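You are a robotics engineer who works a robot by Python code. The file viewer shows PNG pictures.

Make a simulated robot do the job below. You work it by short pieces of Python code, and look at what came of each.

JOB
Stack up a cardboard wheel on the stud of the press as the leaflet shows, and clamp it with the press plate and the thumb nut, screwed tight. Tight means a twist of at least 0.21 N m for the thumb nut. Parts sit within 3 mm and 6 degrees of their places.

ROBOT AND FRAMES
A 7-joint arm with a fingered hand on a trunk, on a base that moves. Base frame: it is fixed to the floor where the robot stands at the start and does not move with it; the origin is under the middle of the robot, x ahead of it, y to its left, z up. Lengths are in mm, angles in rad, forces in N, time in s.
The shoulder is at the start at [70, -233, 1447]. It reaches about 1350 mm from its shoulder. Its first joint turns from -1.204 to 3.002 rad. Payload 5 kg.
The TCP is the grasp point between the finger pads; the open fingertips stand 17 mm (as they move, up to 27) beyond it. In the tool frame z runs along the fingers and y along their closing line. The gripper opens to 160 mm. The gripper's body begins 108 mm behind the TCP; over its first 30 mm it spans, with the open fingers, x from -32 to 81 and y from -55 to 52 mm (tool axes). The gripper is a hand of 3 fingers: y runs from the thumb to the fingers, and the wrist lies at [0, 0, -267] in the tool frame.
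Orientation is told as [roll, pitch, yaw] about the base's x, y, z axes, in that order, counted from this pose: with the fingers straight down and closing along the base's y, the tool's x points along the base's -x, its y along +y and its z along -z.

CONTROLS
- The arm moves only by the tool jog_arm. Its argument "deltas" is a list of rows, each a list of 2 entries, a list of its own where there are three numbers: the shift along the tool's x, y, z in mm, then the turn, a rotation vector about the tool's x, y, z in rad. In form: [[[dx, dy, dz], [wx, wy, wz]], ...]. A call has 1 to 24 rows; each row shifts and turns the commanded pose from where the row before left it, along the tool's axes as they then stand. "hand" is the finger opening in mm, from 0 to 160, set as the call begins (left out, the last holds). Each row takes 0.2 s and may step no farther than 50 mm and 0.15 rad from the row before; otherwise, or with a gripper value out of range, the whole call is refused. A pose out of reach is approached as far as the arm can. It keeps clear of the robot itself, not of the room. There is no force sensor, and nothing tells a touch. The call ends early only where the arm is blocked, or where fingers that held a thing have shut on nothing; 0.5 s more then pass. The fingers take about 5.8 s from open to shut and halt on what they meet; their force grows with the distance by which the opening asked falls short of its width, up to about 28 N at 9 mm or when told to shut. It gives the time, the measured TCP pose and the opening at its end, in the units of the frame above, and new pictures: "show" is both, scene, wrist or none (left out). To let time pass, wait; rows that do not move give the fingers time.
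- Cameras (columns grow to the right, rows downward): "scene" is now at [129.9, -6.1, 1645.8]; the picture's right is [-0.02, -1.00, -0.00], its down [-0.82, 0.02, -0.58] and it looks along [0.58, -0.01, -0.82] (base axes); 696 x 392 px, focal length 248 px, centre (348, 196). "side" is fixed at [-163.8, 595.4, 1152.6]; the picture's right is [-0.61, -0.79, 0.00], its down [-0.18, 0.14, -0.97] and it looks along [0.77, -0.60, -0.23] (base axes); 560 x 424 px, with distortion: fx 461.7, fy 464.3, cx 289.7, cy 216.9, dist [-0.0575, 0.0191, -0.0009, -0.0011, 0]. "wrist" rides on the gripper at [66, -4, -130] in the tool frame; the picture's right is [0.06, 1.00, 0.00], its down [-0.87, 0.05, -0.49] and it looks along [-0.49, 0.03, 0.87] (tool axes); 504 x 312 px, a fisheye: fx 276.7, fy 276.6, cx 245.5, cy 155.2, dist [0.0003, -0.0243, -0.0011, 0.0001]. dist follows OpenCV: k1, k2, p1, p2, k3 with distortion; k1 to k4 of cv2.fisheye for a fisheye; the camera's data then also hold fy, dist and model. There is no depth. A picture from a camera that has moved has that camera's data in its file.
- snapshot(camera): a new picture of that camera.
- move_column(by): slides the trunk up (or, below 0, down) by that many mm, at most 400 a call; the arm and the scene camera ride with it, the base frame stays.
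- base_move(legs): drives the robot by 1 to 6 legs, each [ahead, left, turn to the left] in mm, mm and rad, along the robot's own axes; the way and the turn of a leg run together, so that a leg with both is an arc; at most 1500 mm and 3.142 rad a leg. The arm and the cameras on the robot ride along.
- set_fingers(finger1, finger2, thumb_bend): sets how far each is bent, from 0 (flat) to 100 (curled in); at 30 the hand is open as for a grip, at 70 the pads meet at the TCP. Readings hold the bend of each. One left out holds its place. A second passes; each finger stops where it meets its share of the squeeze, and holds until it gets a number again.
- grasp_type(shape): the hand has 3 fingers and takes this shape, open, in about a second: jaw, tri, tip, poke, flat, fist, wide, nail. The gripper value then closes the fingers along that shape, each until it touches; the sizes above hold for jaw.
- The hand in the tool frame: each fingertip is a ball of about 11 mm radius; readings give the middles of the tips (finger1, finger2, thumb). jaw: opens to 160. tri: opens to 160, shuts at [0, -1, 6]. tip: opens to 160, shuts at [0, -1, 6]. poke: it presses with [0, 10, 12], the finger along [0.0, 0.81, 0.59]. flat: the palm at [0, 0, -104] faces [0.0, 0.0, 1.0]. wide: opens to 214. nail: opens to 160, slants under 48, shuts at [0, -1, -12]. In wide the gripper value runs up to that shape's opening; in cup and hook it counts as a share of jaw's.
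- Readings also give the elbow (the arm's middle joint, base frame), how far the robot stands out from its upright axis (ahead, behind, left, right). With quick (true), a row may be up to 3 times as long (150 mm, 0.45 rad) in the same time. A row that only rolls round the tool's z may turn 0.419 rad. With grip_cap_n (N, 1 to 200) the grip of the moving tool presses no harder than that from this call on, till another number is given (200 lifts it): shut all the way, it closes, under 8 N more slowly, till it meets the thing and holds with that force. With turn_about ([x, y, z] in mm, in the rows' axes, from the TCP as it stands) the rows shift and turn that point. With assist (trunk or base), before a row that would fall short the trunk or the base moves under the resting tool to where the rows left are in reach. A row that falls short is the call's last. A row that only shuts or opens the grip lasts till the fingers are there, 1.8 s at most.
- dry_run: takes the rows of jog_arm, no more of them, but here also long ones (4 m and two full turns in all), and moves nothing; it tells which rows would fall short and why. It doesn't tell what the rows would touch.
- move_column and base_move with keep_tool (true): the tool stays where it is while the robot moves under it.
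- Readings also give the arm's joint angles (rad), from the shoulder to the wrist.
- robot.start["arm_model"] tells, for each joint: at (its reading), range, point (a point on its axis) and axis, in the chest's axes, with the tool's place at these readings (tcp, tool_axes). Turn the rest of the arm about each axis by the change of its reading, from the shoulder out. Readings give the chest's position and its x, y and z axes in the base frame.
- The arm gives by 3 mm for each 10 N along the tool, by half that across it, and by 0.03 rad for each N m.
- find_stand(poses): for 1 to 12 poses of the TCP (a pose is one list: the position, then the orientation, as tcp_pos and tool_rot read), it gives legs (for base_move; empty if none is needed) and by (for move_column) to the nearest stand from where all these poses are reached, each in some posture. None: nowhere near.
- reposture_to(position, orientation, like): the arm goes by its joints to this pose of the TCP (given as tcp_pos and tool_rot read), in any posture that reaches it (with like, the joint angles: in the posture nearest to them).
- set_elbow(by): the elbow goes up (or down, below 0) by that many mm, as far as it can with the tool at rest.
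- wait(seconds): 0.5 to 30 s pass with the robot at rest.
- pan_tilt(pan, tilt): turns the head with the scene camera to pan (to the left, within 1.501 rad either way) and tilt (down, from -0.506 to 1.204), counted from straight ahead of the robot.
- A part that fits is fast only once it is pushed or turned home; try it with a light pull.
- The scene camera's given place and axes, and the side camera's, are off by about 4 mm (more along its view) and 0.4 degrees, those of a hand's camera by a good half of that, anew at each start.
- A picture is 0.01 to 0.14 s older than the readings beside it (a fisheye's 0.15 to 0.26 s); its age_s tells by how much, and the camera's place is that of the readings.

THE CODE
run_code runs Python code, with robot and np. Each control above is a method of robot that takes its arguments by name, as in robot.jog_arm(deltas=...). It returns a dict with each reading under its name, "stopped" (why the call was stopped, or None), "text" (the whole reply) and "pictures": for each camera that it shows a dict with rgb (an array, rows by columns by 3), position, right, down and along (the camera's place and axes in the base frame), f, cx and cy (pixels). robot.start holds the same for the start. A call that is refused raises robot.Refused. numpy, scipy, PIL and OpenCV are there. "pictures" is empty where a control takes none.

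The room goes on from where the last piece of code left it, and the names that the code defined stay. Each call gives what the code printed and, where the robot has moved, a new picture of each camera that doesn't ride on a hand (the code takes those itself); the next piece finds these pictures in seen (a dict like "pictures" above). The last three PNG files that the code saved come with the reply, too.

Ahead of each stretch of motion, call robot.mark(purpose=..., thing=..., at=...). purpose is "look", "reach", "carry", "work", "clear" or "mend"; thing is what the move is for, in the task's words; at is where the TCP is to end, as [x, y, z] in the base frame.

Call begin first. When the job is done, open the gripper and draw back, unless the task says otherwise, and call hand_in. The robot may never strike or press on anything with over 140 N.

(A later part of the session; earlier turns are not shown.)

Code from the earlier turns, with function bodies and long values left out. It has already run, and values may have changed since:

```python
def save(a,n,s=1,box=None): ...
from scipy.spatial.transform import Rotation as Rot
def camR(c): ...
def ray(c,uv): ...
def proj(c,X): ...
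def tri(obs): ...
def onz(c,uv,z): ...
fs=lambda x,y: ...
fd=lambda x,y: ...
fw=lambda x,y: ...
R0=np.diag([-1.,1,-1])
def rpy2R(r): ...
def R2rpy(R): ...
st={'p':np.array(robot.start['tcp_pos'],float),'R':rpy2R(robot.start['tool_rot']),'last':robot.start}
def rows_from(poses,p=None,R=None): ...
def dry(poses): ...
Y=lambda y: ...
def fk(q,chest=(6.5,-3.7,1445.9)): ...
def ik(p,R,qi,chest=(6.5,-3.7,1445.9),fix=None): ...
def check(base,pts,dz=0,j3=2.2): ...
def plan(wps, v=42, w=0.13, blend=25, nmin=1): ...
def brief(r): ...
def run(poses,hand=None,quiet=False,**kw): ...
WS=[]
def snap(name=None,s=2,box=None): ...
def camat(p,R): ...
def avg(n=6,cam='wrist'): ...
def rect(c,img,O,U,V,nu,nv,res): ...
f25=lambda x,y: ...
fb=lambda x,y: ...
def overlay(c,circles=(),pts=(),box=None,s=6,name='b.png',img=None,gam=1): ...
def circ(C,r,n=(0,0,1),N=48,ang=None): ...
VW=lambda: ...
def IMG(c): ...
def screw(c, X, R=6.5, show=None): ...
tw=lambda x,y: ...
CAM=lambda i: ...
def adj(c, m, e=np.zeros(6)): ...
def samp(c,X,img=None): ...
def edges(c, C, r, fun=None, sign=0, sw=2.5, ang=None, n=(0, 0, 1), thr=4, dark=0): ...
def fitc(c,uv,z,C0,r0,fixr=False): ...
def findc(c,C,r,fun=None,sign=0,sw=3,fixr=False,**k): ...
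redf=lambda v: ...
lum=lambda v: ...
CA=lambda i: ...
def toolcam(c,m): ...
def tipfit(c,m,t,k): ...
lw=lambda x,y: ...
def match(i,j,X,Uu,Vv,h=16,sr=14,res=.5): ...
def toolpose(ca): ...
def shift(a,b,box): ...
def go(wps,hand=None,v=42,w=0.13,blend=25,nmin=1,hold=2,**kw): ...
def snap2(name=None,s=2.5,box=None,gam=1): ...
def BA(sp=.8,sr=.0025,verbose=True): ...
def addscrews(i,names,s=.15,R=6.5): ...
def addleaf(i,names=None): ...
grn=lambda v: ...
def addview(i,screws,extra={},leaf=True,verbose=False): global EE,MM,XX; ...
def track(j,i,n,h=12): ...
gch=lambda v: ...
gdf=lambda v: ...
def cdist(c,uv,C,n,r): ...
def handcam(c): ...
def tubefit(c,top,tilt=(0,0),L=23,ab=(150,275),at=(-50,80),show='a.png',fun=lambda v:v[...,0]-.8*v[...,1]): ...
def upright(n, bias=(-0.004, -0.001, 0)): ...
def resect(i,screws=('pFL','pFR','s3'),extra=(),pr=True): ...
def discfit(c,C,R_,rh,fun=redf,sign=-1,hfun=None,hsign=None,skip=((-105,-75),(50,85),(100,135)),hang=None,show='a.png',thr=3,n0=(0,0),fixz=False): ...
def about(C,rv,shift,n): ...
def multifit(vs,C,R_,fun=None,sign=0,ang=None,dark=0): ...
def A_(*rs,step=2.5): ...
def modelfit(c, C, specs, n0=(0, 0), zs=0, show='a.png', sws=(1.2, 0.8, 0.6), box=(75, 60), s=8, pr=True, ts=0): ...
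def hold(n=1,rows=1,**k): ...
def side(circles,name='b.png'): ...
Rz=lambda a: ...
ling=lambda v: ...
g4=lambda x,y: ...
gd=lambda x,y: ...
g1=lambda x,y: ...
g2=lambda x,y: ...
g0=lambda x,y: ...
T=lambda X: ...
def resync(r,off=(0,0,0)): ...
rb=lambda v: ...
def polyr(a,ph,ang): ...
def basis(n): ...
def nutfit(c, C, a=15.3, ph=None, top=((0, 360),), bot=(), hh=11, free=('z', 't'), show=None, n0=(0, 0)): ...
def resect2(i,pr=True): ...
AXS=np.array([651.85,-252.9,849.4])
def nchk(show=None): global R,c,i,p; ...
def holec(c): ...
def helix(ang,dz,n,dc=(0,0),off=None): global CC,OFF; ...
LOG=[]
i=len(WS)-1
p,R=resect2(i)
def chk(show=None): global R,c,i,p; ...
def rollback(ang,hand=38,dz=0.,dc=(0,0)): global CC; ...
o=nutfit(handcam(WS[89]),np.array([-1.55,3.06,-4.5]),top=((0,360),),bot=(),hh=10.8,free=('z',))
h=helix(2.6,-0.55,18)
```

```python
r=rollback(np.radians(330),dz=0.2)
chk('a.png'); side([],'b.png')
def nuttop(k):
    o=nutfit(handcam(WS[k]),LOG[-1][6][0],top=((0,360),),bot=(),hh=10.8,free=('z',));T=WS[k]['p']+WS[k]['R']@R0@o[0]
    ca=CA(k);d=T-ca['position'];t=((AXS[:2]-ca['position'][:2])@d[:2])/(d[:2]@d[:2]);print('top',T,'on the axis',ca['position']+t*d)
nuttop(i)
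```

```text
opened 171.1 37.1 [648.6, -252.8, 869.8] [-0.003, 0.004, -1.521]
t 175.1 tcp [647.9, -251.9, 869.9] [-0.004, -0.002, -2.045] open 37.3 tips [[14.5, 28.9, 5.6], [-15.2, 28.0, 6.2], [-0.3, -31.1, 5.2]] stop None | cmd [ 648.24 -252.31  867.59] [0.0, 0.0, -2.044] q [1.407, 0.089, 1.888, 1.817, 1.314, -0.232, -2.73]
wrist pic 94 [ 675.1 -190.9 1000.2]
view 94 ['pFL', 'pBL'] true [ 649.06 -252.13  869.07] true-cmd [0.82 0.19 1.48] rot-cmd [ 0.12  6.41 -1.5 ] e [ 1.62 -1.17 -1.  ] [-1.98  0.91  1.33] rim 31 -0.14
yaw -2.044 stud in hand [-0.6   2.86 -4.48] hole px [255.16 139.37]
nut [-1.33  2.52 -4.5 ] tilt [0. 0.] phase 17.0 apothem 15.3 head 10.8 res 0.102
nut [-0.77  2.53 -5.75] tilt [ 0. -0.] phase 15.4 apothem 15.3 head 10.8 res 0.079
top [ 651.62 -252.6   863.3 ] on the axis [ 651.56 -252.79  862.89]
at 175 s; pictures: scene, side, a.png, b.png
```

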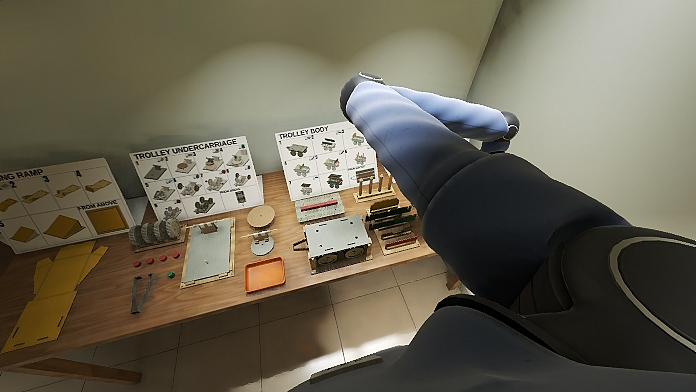

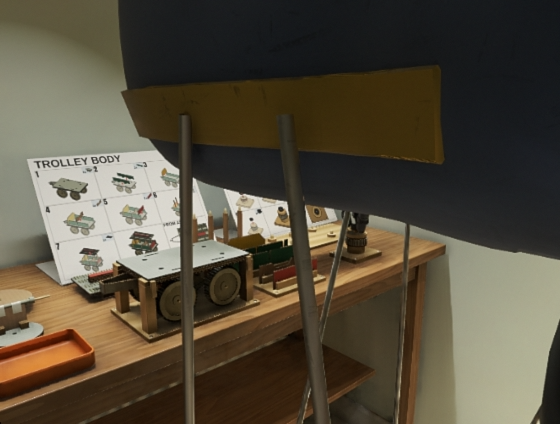

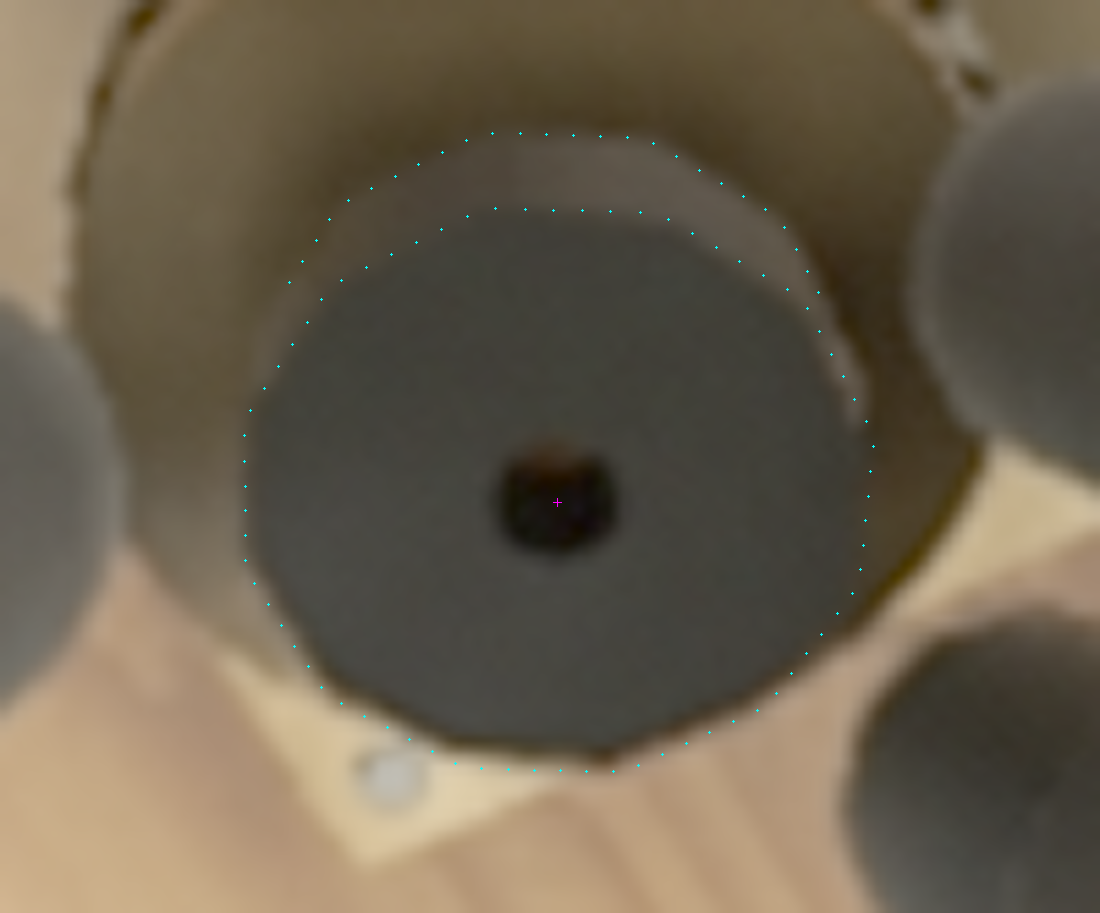

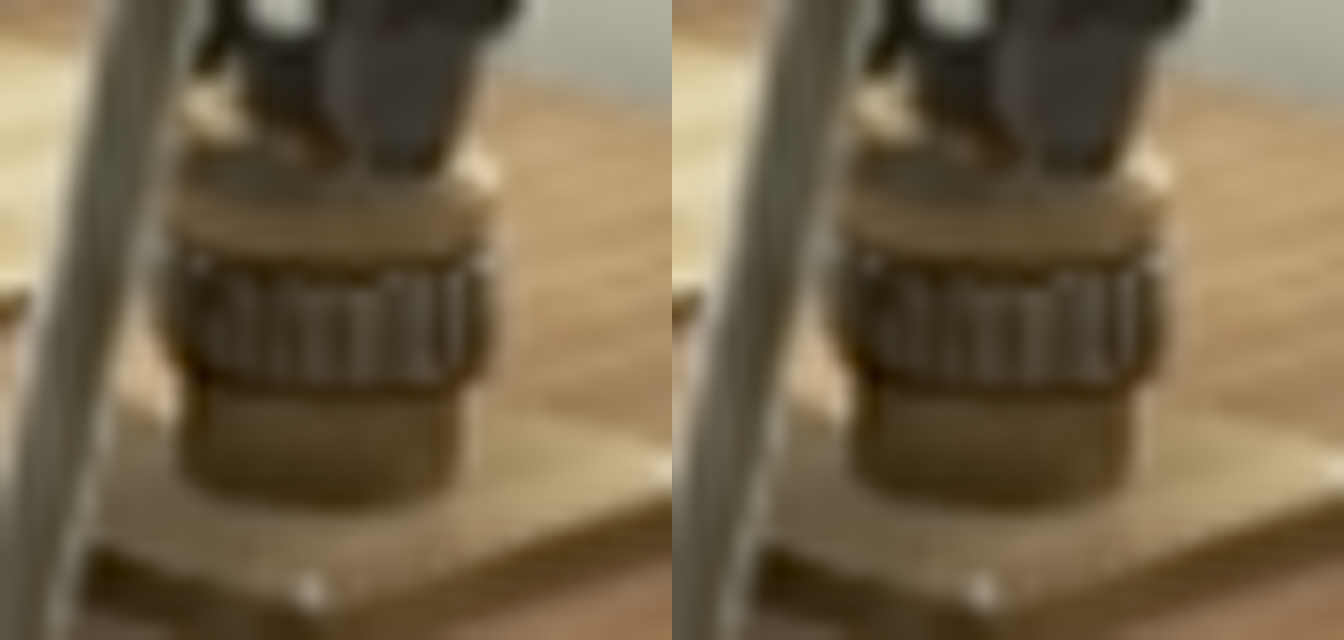

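```python
h=helix(0,-0.5,1)
r=run(h*5,hand=0,grip_cap_n=11)
chk()
h=helix(2.88,-0.5,20)
r=run(h+[h[-1]]*2); chk('a.png'); side([],'b.png')
```

```text
t 177.0 tcp [647.8, -251.0, 869.4] [-0.006, -0.001, -2.045] open 22.4 tips [[14.9, 22.8, 6.3], [-14.7, 20.0, 5.9], [0.3, -22.2, 5.4]] stop None | cmd [ 648.24 -252.31  867.09] [0.0, 0.0, -2.044] q [1.433, 0.098, 1.915, 1.822, 1.279, -0.213, -2.737]
wrist pic 95 [ 674.8 -190.5  999.1]
view 95 ['pFL', 'pBL'] true [ 648.93 -251.41  867.95] true-cmd [0.68 0.9  0.87] rot-cmd [-0.13  7.46  0.18] e [ 1.82 -0.77 -1.06] [-1.04  1.35  1.86] rim 37 -0.08
yaw -2.044 stud in hand [-0.02  3.31 -4.48] hole px [256.17 141.2 ]
nut [-0.31  3.11 -4.5 ] tilt [ 0. -0.] phase 16.2 apothem 15.3 head 10.8 res 0.115
t 181.6 tcp [654.1, -253.4, 868.9] [0.0, -0.002, 1.356] open 21.5 tips [[14.9, 22.8, 6.3], [-15.1, 21.8, 6.7], [0.3, -22.2, 5.4]] stop None | cmd [ 653.3  -253.48  866.59] [0.0, 0.0, 1.359] q [1.761, 0.278, 2.241, 1.859, 0.829, -0.017, -0.012]
wrist pic 96 [ 643.8 -317.5  999.6]
view 96 ['pFR', 'pBR'] true [ 654.88 -253.99  868.19] true-cmd [ 1.58 -0.5   1.6 ] rot-cmd [ 1.6  -2.25 -1.9 ] e [ 0.38 -1.67 -1.24] [-1.8   0.35  0.72] rim 34 0.07
yaw -4.924 stud in hand [ 0.41  3.2  -4.49] hole px [256.67 141.19]
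nut [-0.28  3.44 -4.5 ] tilt [0. 0.] phase 15.4 apothem 15.3 head 10.8 res 0.048
at 182 s; pictures: scene, side, a.png, b.png
```

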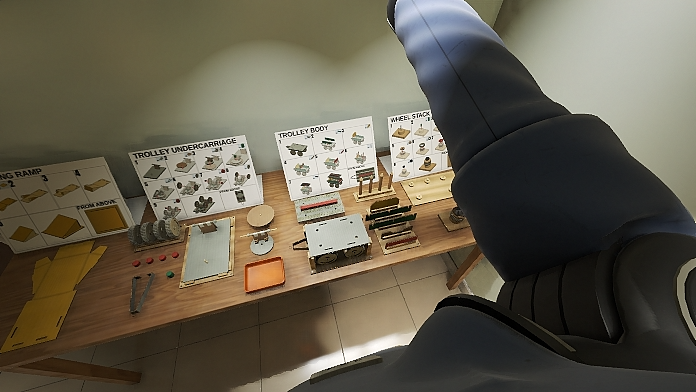

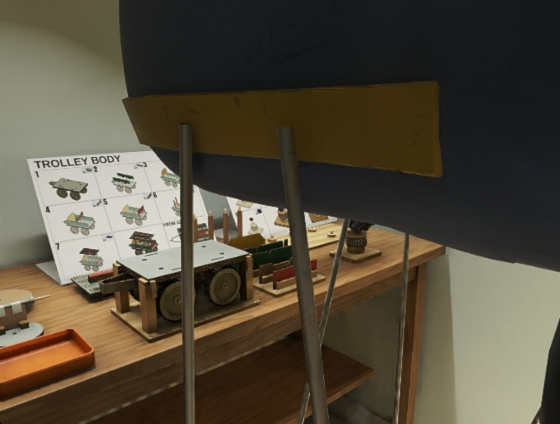

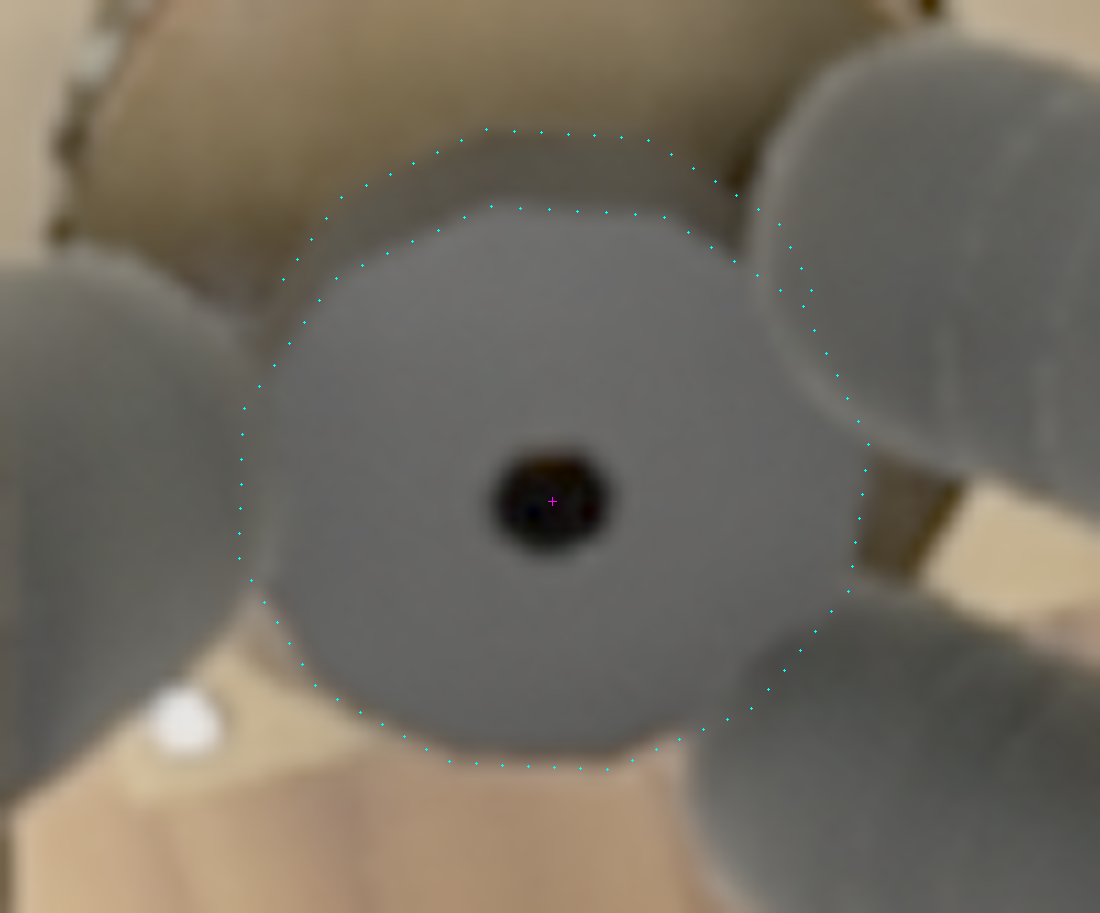

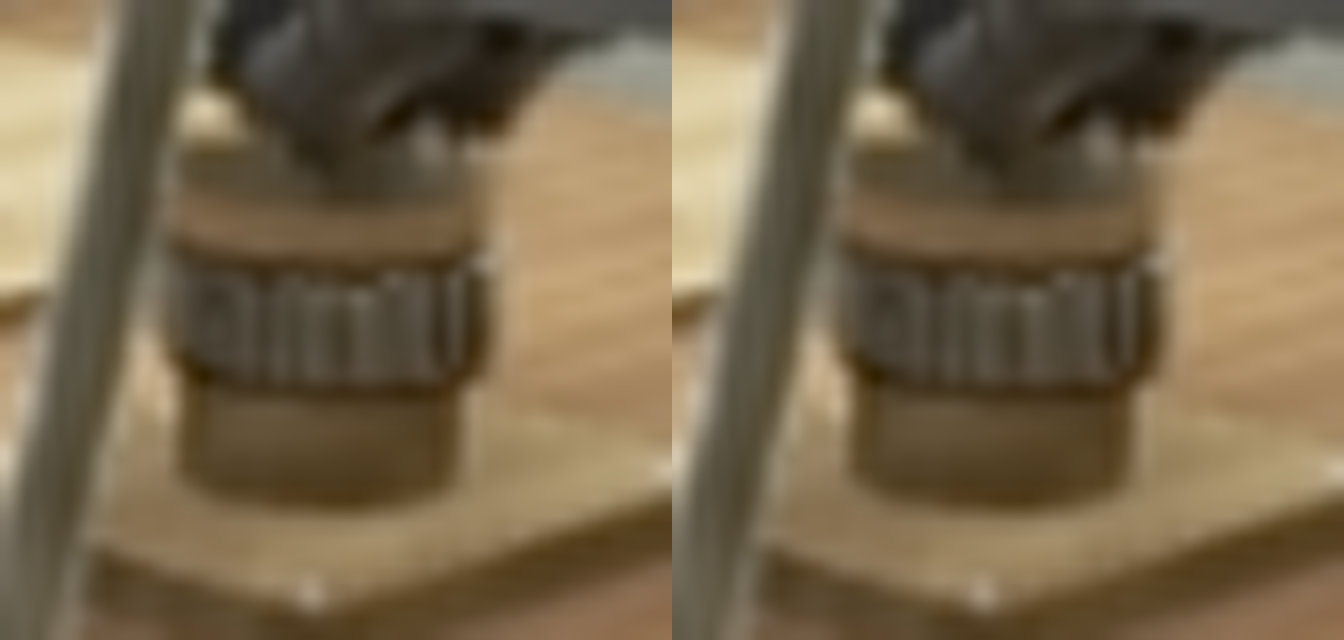

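```python
h=helix(2.88,-0.5,20)
r=run(h+[h[-1]]*2); chk('a.png'); side([],'b.png')
```

```text
t 186.1 tcp [646.7, -252.1, 869.8] [-0.005, -0.001, -1.524] open 20.1 tips [[14.9, 22.8, 6.3], [-15.0, 20.5, 6.4], [-0.2, -21.6, 5.7]] stop None | cmd [ 648.11 -253.66  866.09] [0.0, 0.0, -1.521] q [1.929, 0.429, 2.419, 1.883, 0.532, 0.054, 2.744]
wrist pic 97 [ 640.9 -187.7  999.6]
view 97 ['pFL', 'pBL'] true [ 648.45 -253.25  868.16] true-cmd [0.34 0.41 2.07] rot-cmd [-1.31  5.65 -3.01] e [ 1.61  0.07 -1.18] [2.23 0.95 1.53] rim 17 0.37
yaw -7.804 stud in hand [-0.2   3.43 -4.48] hole px [256.2  140.58]
nut [-0.77  3.08 -4.5 ] tilt [0. 0.] phase 15.9 apothem 15.3 head 10.8 res 0.087
at 186 s; pictures: scene, side, a.png, b.png
```

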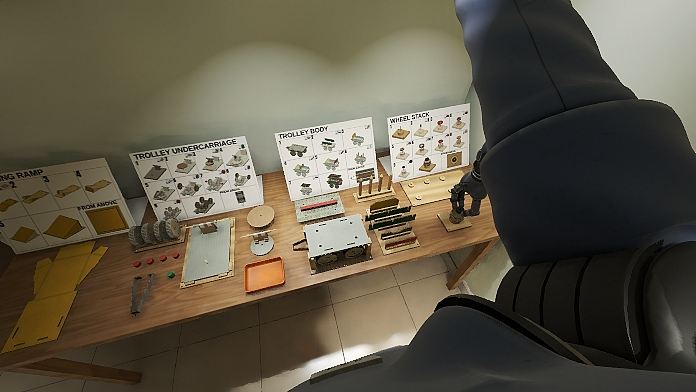

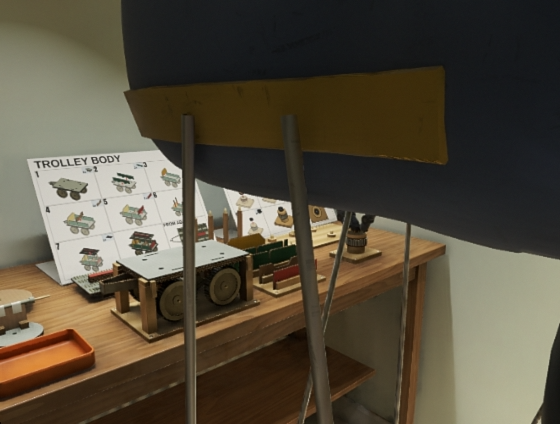

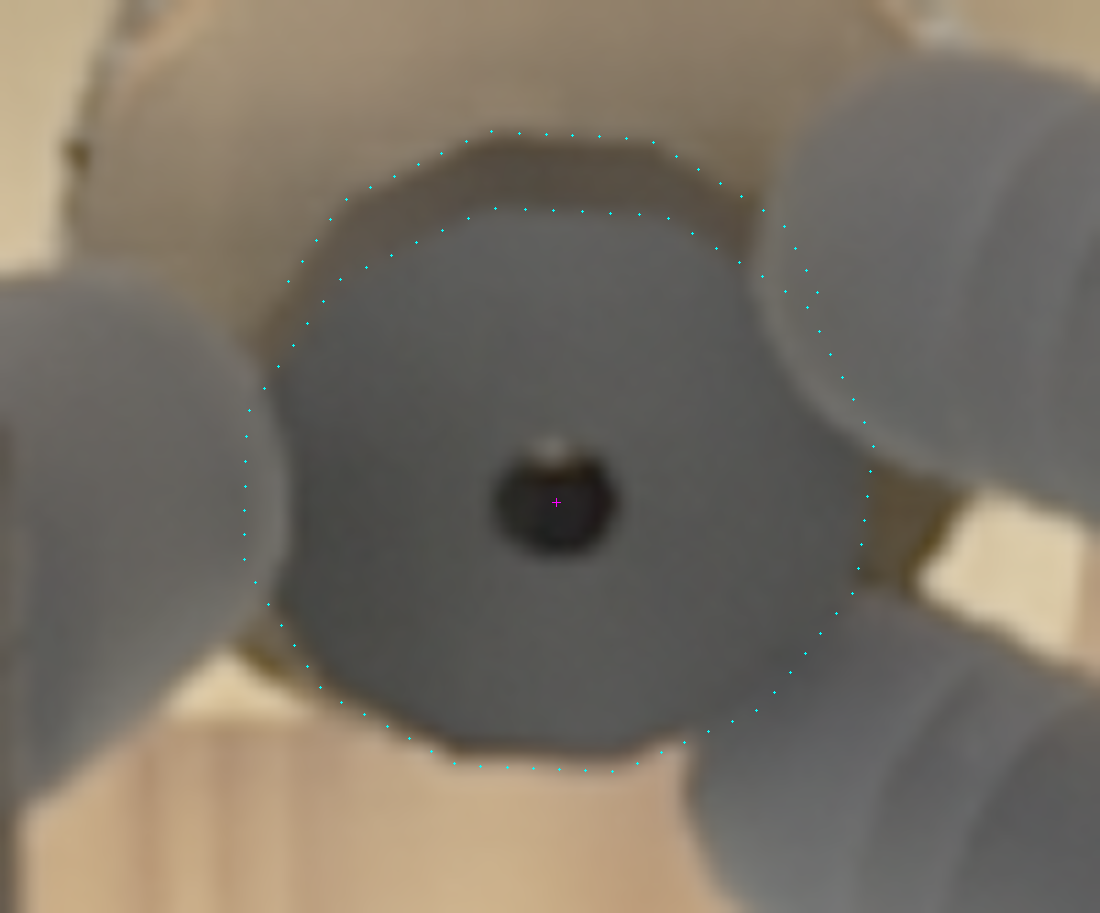

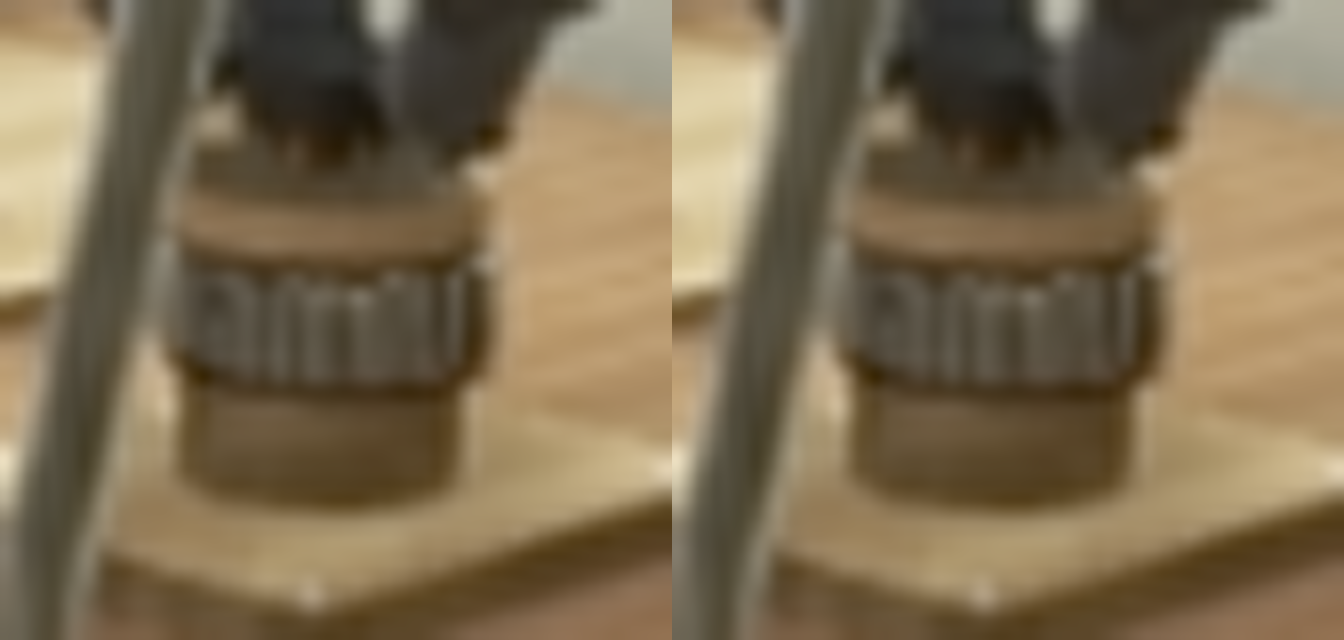

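```python
r=rollback(np.radians(330),dz=-0.5)
chk('a.png'); side([],'b.png'); nuttop(i)
```

```text
opened 187.6 37.0 [647.2, -251.9, 870.3] [-0.004, 0.001, -1.522]
t 191.3 tcp [647.3, -251.0, 868.2] [-0.002, -0.002, -2.042] open 37.3 tips [[14.2, 30.2, 5.4], [-14.9, 29.3, 6.6], [-0.1, -31.1, 5.3]] stop None | cmd [ 648.24 -252.31  865.59] [0.0, 0.0, -2.044] q [1.396, 0.084, 1.876, 1.82, 1.326, -0.243, -2.728]
wrist pic 98 [ 674.  -189.4  999.6]
view 98 ['pFL', 'pBL'] true [ 648.06 -251.61  868.49] true-cmd [-0.18  0.71  2.91] rot-cmd [-0.78  3.1   3.4 ] e [ 1.01 -1.91 -0.94] [-1.5   0.64  3.02] rim 37 -0.02
yaw -2.044 stud in hand [-0.57  3.98 -4.49] hole px [256.88 139.4 ]
nut [-1.38  3.44 -4.5 ] tilt [ 0. -0.] phase 17.7 apothem 15.3 head 10.8 res 0.118
nut [-0.99  3.54 -5.47] tilt [ 0. -0.] phase 15.3 apothem 15.3 head 10.8 res 0.093
top [ 651.64 -252.33  863.02] on the axis [ 651.5  -252.78  862.06]
at 191 s; pictures: scene, side, a.png, b.png
```

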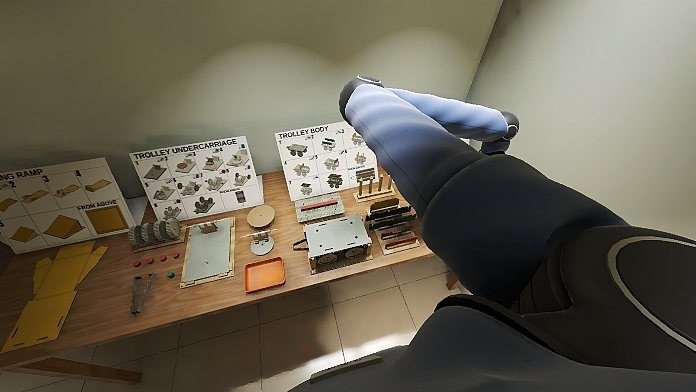

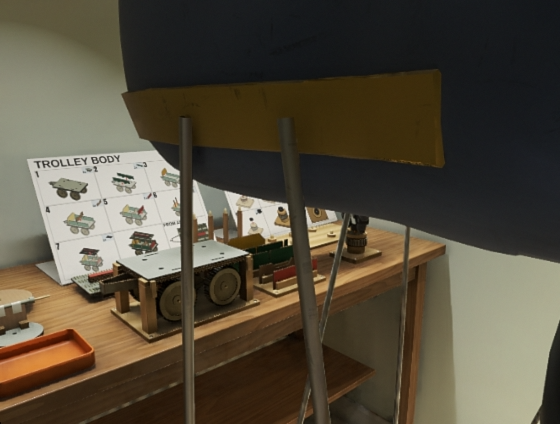

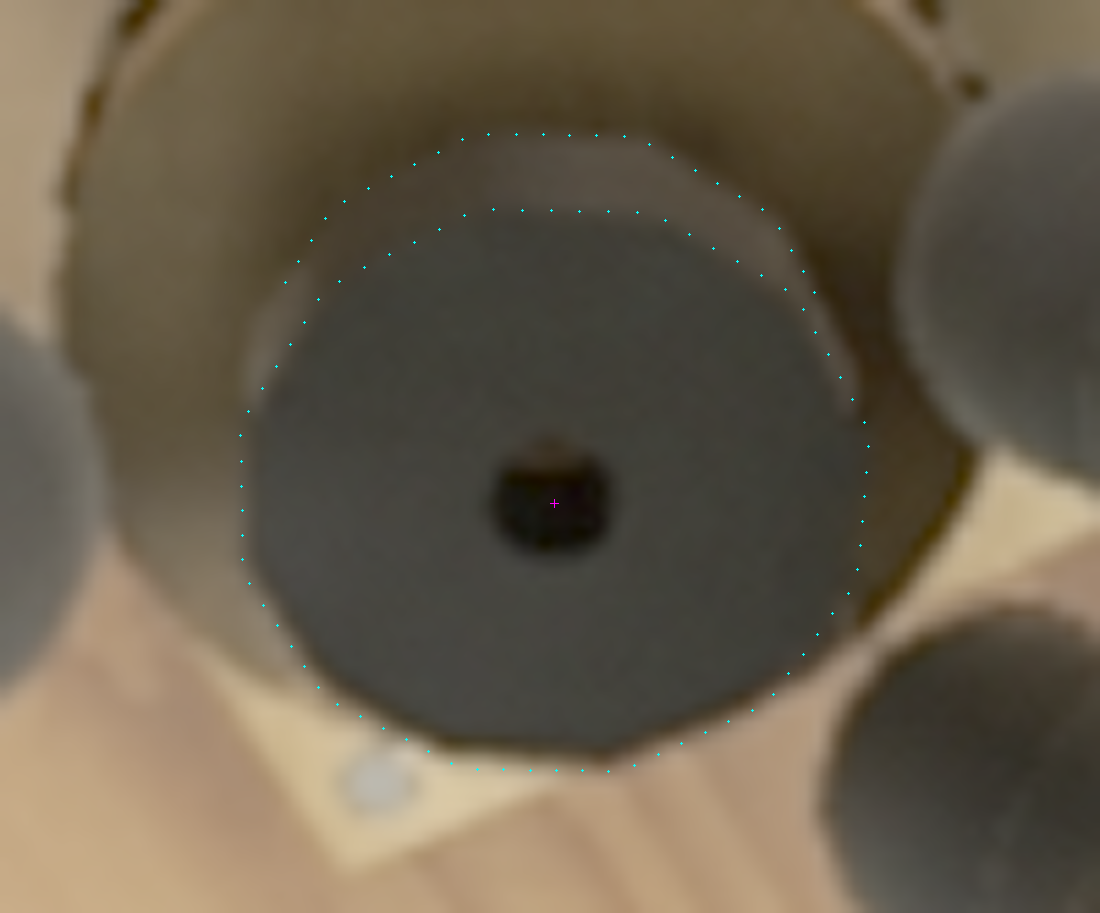

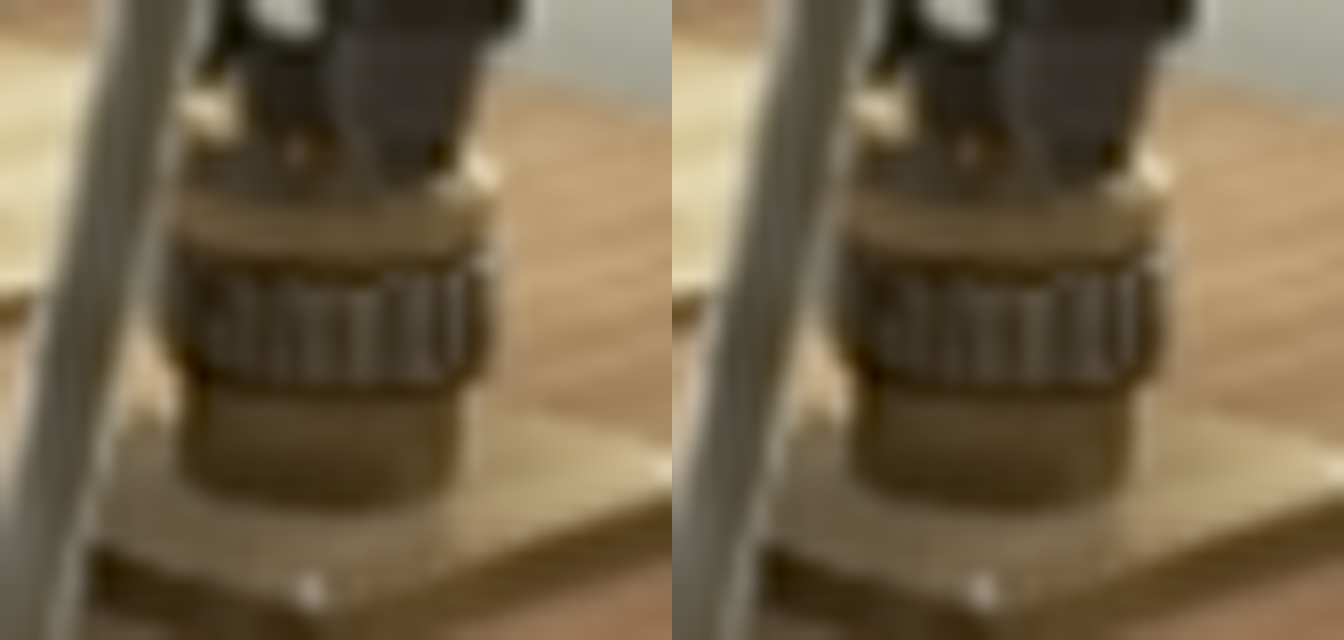

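```python
def rows_from(poses,p=None,R=None):
    p=st['p'].copy() if p is None else p;R=st['R'].copy() if R is None else R;rows=[];prev=None
    for q,Q in poses:
        q=np.array(q,float)
        d=np.round(R.T@(q-p),1)+0.;w=np.round(Rot.from_matrix(R.T@Q).as_rotvec(),3)+0.
        if prev is not None and np.allclose(prev[0],q) and np.allclose(prev[1],Q): d=d*0;w=w*0
        rows.append([list(map(float,d)),list(map(float,w))]);p,R=p+R@d,R@Rot.from_rotvec(w).as_matrix();prev=(q,Q)
    return rows
h=helix(0,-1.5,1,dc=(0.6,0))
r=run(h*5,hand=0,grip_cap_n=11)
chk()
h=helix(1.85,-0.3,13)
r=run(h+[h[-1]]*2); chk('a.png'); side([],'b.png')
```

```text
t 192.8 tcp [648.0, -251.1, 866.6] [-0.002, -0.004, -2.044] open 22.0 tips [[15.8, 21.6, 6.2], [-15.4, 19.6, 5.3], [-0.2, -22.0, 5.5]] stop None | cmd [ 648.84 -252.31  864.09] [0.0, 0.0, -2.044] q [1.419, 0.093, 1.904, 1.819, 1.292, -0.227, -2.731]
wrist pic 99 [ 675.3 -191.7  997. ]
view 99 ['pFL', 'pBL'] true [ 650.15 -251.65  866.63] true-cmd [1.31 0.66 2.54] rot-cmd [-1.28  6.94  1.61] e [ 2.42  0.37 -0.33] [-0.12  2.01  1.11] rim 40 -0.13
yaw -2.044 stud in hand [ 0.32  2.11 -4.49] hole px [254.16 142.04]
nut [ 0.26  2.03 -4.5 ] tilt [0. 0.] phase 15.8 apothem 15.3 head 10.8 res 0.089
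t 195.9 tcp [652.1, -249.5, 866.1] [0.0, -0.006, 2.39] open 20.1 tips [[15.8, 21.6, 6.2], [-15.4, 19.6, 5.3], [-0.2, -22.0, 5.5]] stop None | cmd [ 652.85 -251.13  863.79] [0.0, 0.0, 2.389] q [1.621, 0.187, 2.114, 1.84, 1.023, -0.093, -0.963]
wrist pic 100 [ 703.7 -292.   996.6]
view 100 ['pBL', 'pBR'] true [ 653.58 -251.64  866.75] true-cmd [ 0.73 -0.51  2.96] rot-cmd [3.69 4.07 1.57] e [ 0.88 -2.33  0.08] [-0.85  0.4   0.56] rim 28 -0.03
yaw -3.894 stud in hand [ 0.38  2.1  -4.5 ] hole px [254.94 141.98]
nut [ 0.24  2.53 -4.5 ] tilt [-0. -0.] phase 14.2 apothem 15.3 head 10.8 res 0.054
at 196 s; pictures: scene, side, a.png, b.png
```

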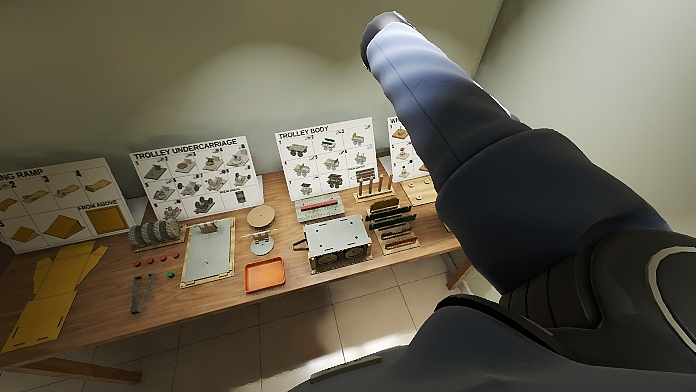

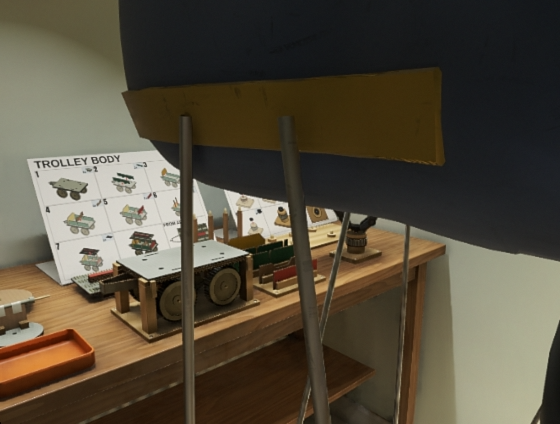

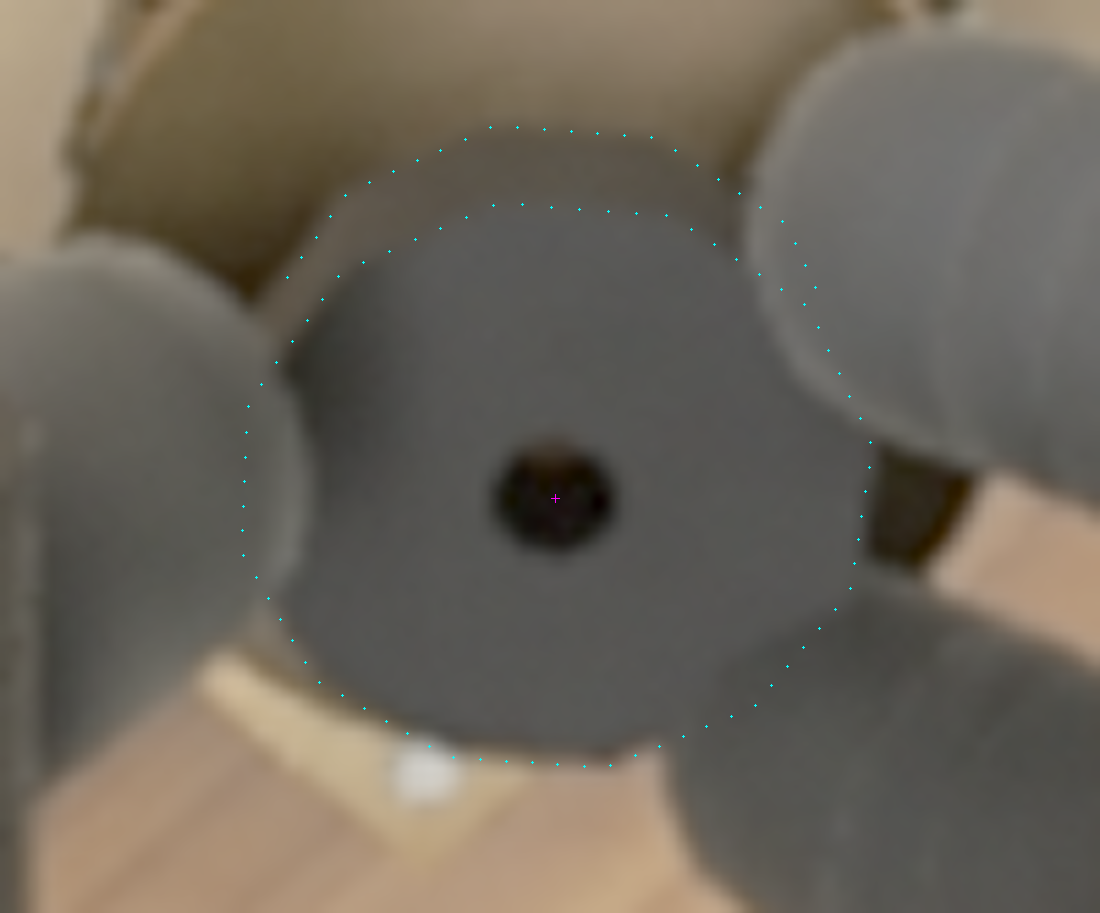

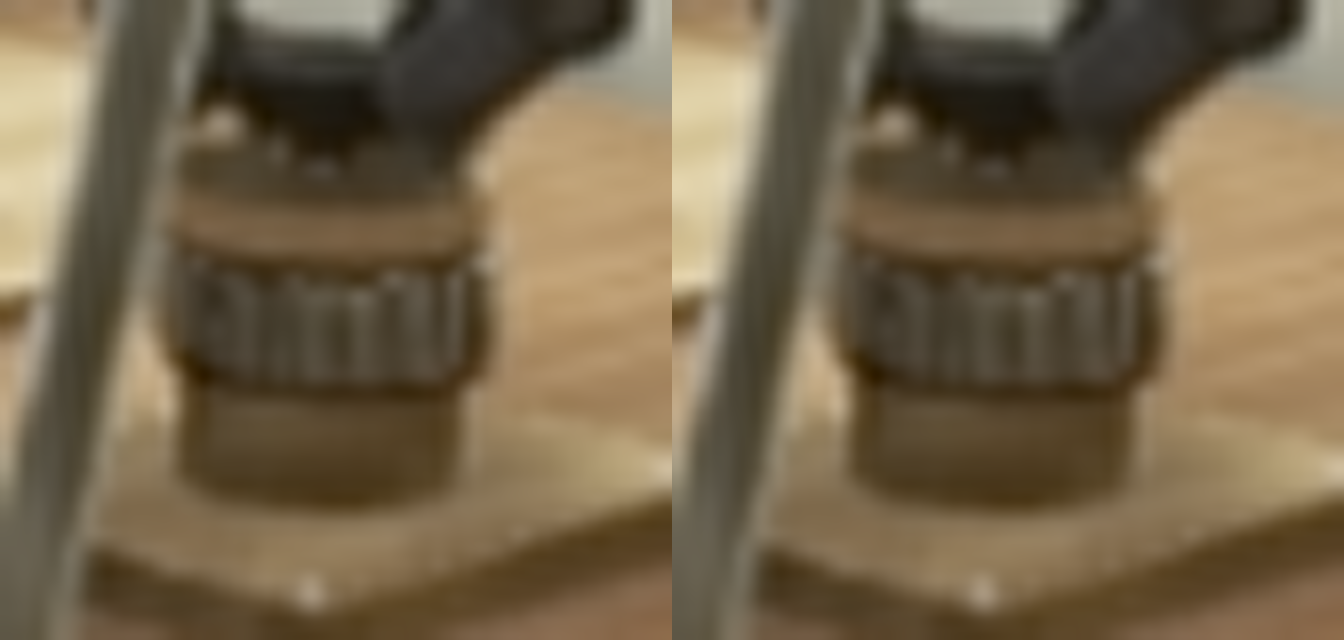

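```python
wrap=lambda a:(a+np.pi)%(2*np.pi)-np.pi
def phase(k=-1): return np.degrees(LOG[k][6][2])%30
def turnstep(ang,dz=None,**kw):
    h=helix(ang,-ang/6.283 if dz is None else dz,int(np.ceil(ang/0.146)))
    r=run(h+[h[-1]]*2,**kw); chk('a.png')
    dph=(phase()-phase(-2)+15)%30-15;lag=wrap(r['tool_rot'][2]-st['yaw'])*1000;lag2=Rot.from_matrix(R@st['R'].T).as_rotvec()[2]*1000
    print('>>> slip',round(dph,1),'lag',round(lag,1),round(lag2,1));return dph,(lag+lag2)/2,r
for a in (1.9,2.01):
    dph,lag,r=turnstep(a)
    if abs(dph)>3.5 or lag>4 or r['stopped']: break
side([],'b.png')
```

```text
t 199.2 tcp [652.8, -254.1, 868.4] [0.002, 0.001, 0.484] open 19.8 tips [[15.8, 21.6, 6.2], [-14.5, 19.7, 7.7], [-0.2, -22.0, 5.5]] stop None | cmd [ 652.78 -255.39  863.48] [0.0, 0.0, 0.489] q [1.836, 0.349, 2.327, 1.862, 0.696, 0.024, 0.805]
wrist pic 101 [ 596.2 -288.8  997.7]
view 101 ['pFL', 'pFR'] true [ 652.79 -255.62  866.68] true-cmd [ 0.01 -0.23  3.2 ] rot-cmd [ 2.61  2.44 -2.28] e [ 0.51 -1.06 -0.67] [-0.57  0.84  1.22] rim 37 0.01
yaw -5.794 stud in hand [ 0.45  2.83 -4.51] hole px [255.97 141.72]
nut [ 0.07  2.97 -4.5 ] tilt [0. 0.] phase 13.3 apothem 15.3 head 10.8 res 0.072
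>>> slip -0.8 lag -4.8 -2.3
t 202.5 tcp [649.3, -252.4, 865.9] [-0.005, 0.003, -1.517] open 20.2 tips [[15.8, 21.6, 6.2], [-15.4, 19.3, 5.6], [-0.2, -22.0, 5.5]] stop None | cmd [ 648.71 -253.66  863.16] [0.0, 0.0, -1.521] q [1.909, 0.414, 2.402, 1.878, 0.567, 0.049, 2.751]
wrist pic 102 [ 641.  -187.5  996.1]
view 102 ['pFL', 'pBL'] true [ 649.27 -252.87  865.97] true-cmd [0.56 0.79 2.8 ] rot-cmd [2.65 3.14 3.43] e [ 1.61 -0.3   0.36] [ 1.92 -0.1   1.2 ] rim 20 0.22
yaw -7.804 stud in hand [ 0.18  2.58 -4.49] hole px [254.27 141.67]
nut [ 0.06  2.14 -4.5 ] tilt [-0. -0.] phase 13.0 apothem 15.3 head 10.8 res 0.049
>>> slip -0.3 lag 4.2 3.4
at 203 s; pictures: scene, side, a.png, b.png
```

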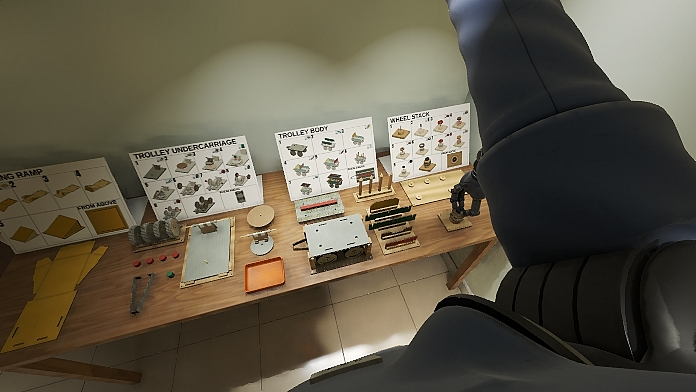

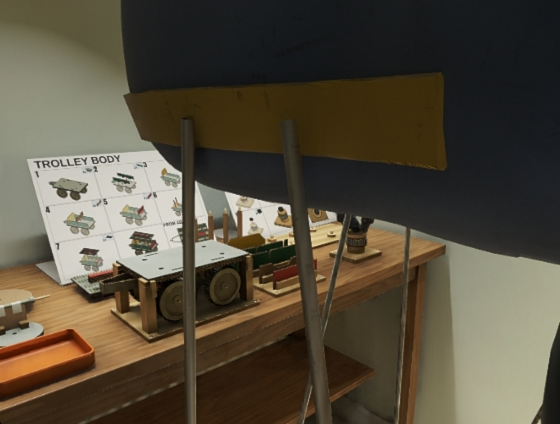

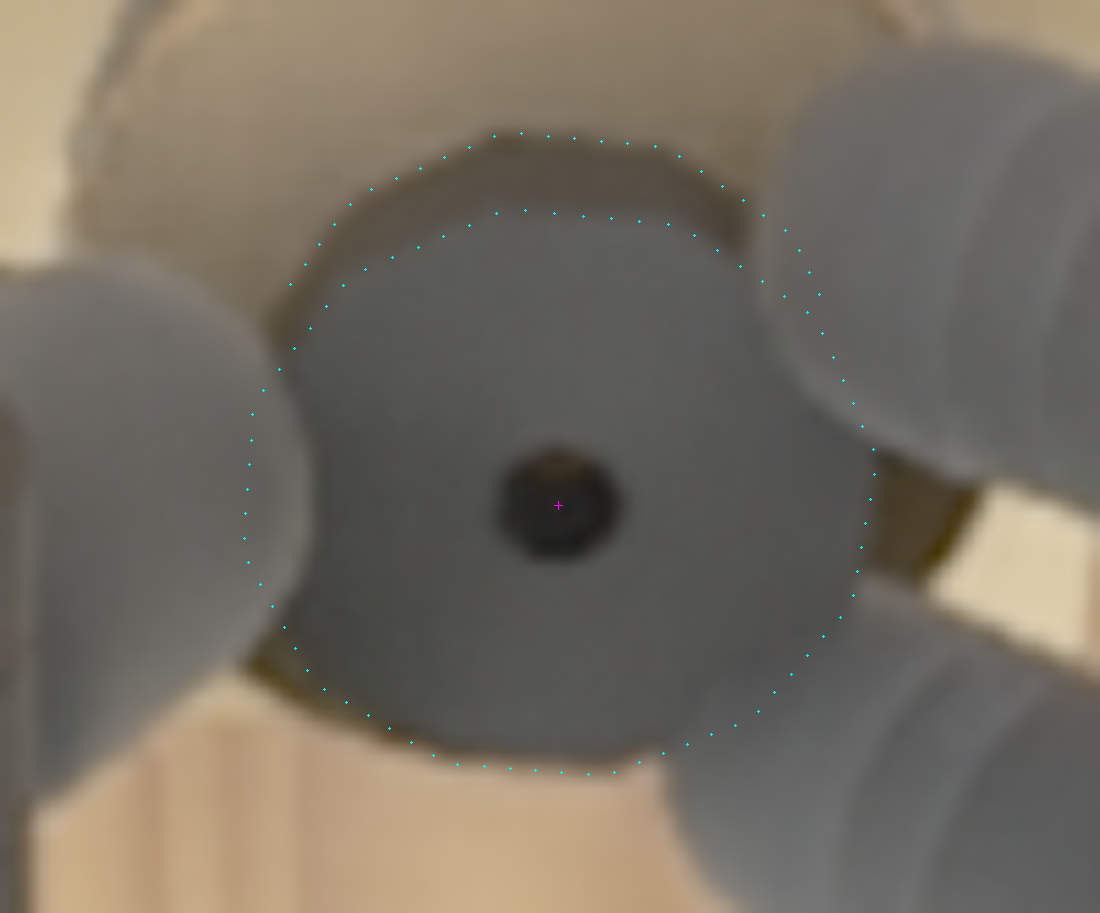

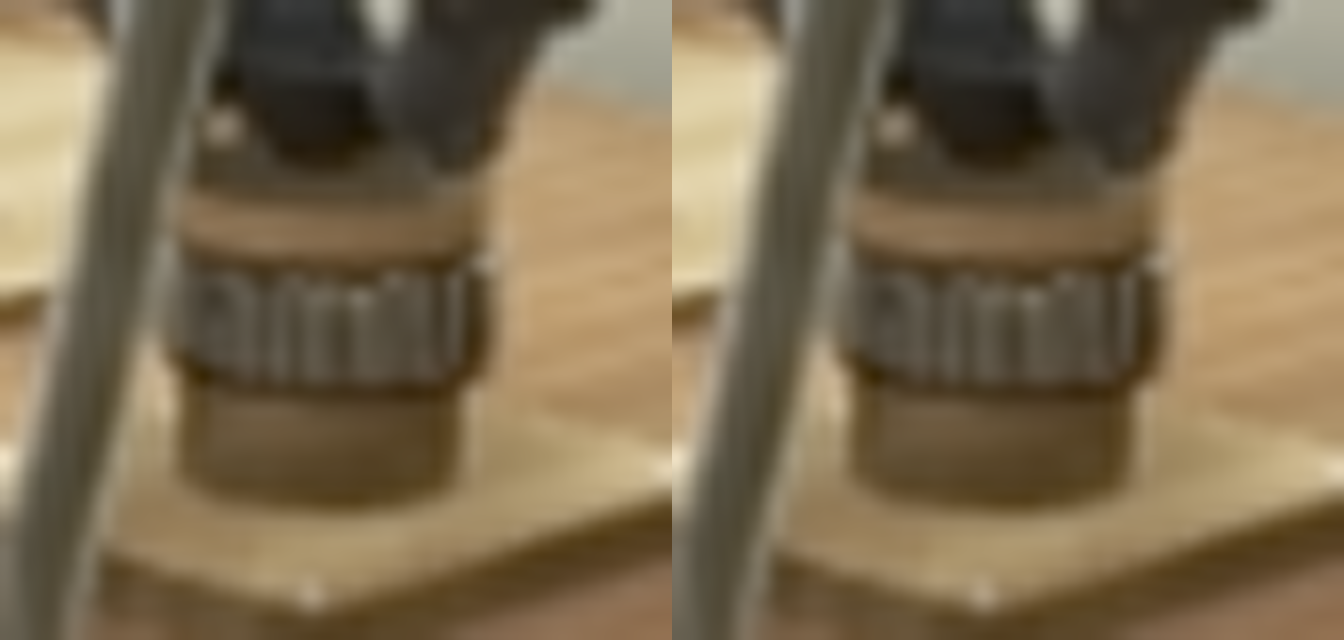

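```python
r=rollback(np.radians(330),dz=0.0)
chk('a.png'); side([],'b.png'); nuttop(i)
```

```text
opened 203.7 37.3 [649.7, -252.1, 866.3] [-0.001, 0.003, -1.514]
t 207.4 tcp [650.4, -251.6, 867.2] [0.0, 0.001, -2.04] open 37.4 tips [[15.2, 29.6, 5.5], [-14.7, 30.0, 6.7], [-0.7, -31.2, 4.7]] stop None | cmd [ 648.84 -252.31  863.16] [0.0, 0.0, -2.045] q [1.384, 0.082, 1.868, 1.813, 1.34, -0.255, -2.724]
wrist pic 103 [ 676.1 -189.8  997.7]
view 103 ['pFL', 'pBL'] true [ 650.32 -251.34  866.2 ] true-cmd [1.48 0.97 3.04] rot-cmd [-0.36  0.9   5.81] e [ 0.77 -1.24 -1.24] [-1.17  0.8   0.96] rim 35 -0.1
yaw -2.045 stud in hand [ 0.7   2.08 -4.5 ] hole px [253.43 142.05]
nut [ 0.31  1.71 -4.5 ] tilt [ 0. -0.] phase 14.4 apothem 15.3 head 10.8 res 0.062
nut [ 0.52  1.71 -4.92] tilt [0. 0.] phase 14.8 apothem 15.3 head 10.8 res 0.063
top [ 651.61 -252.57  861.28] on the axis [ 651.53 -252.79  860.83]
at 207 s; pictures: scene, side, a.png, b.png
```

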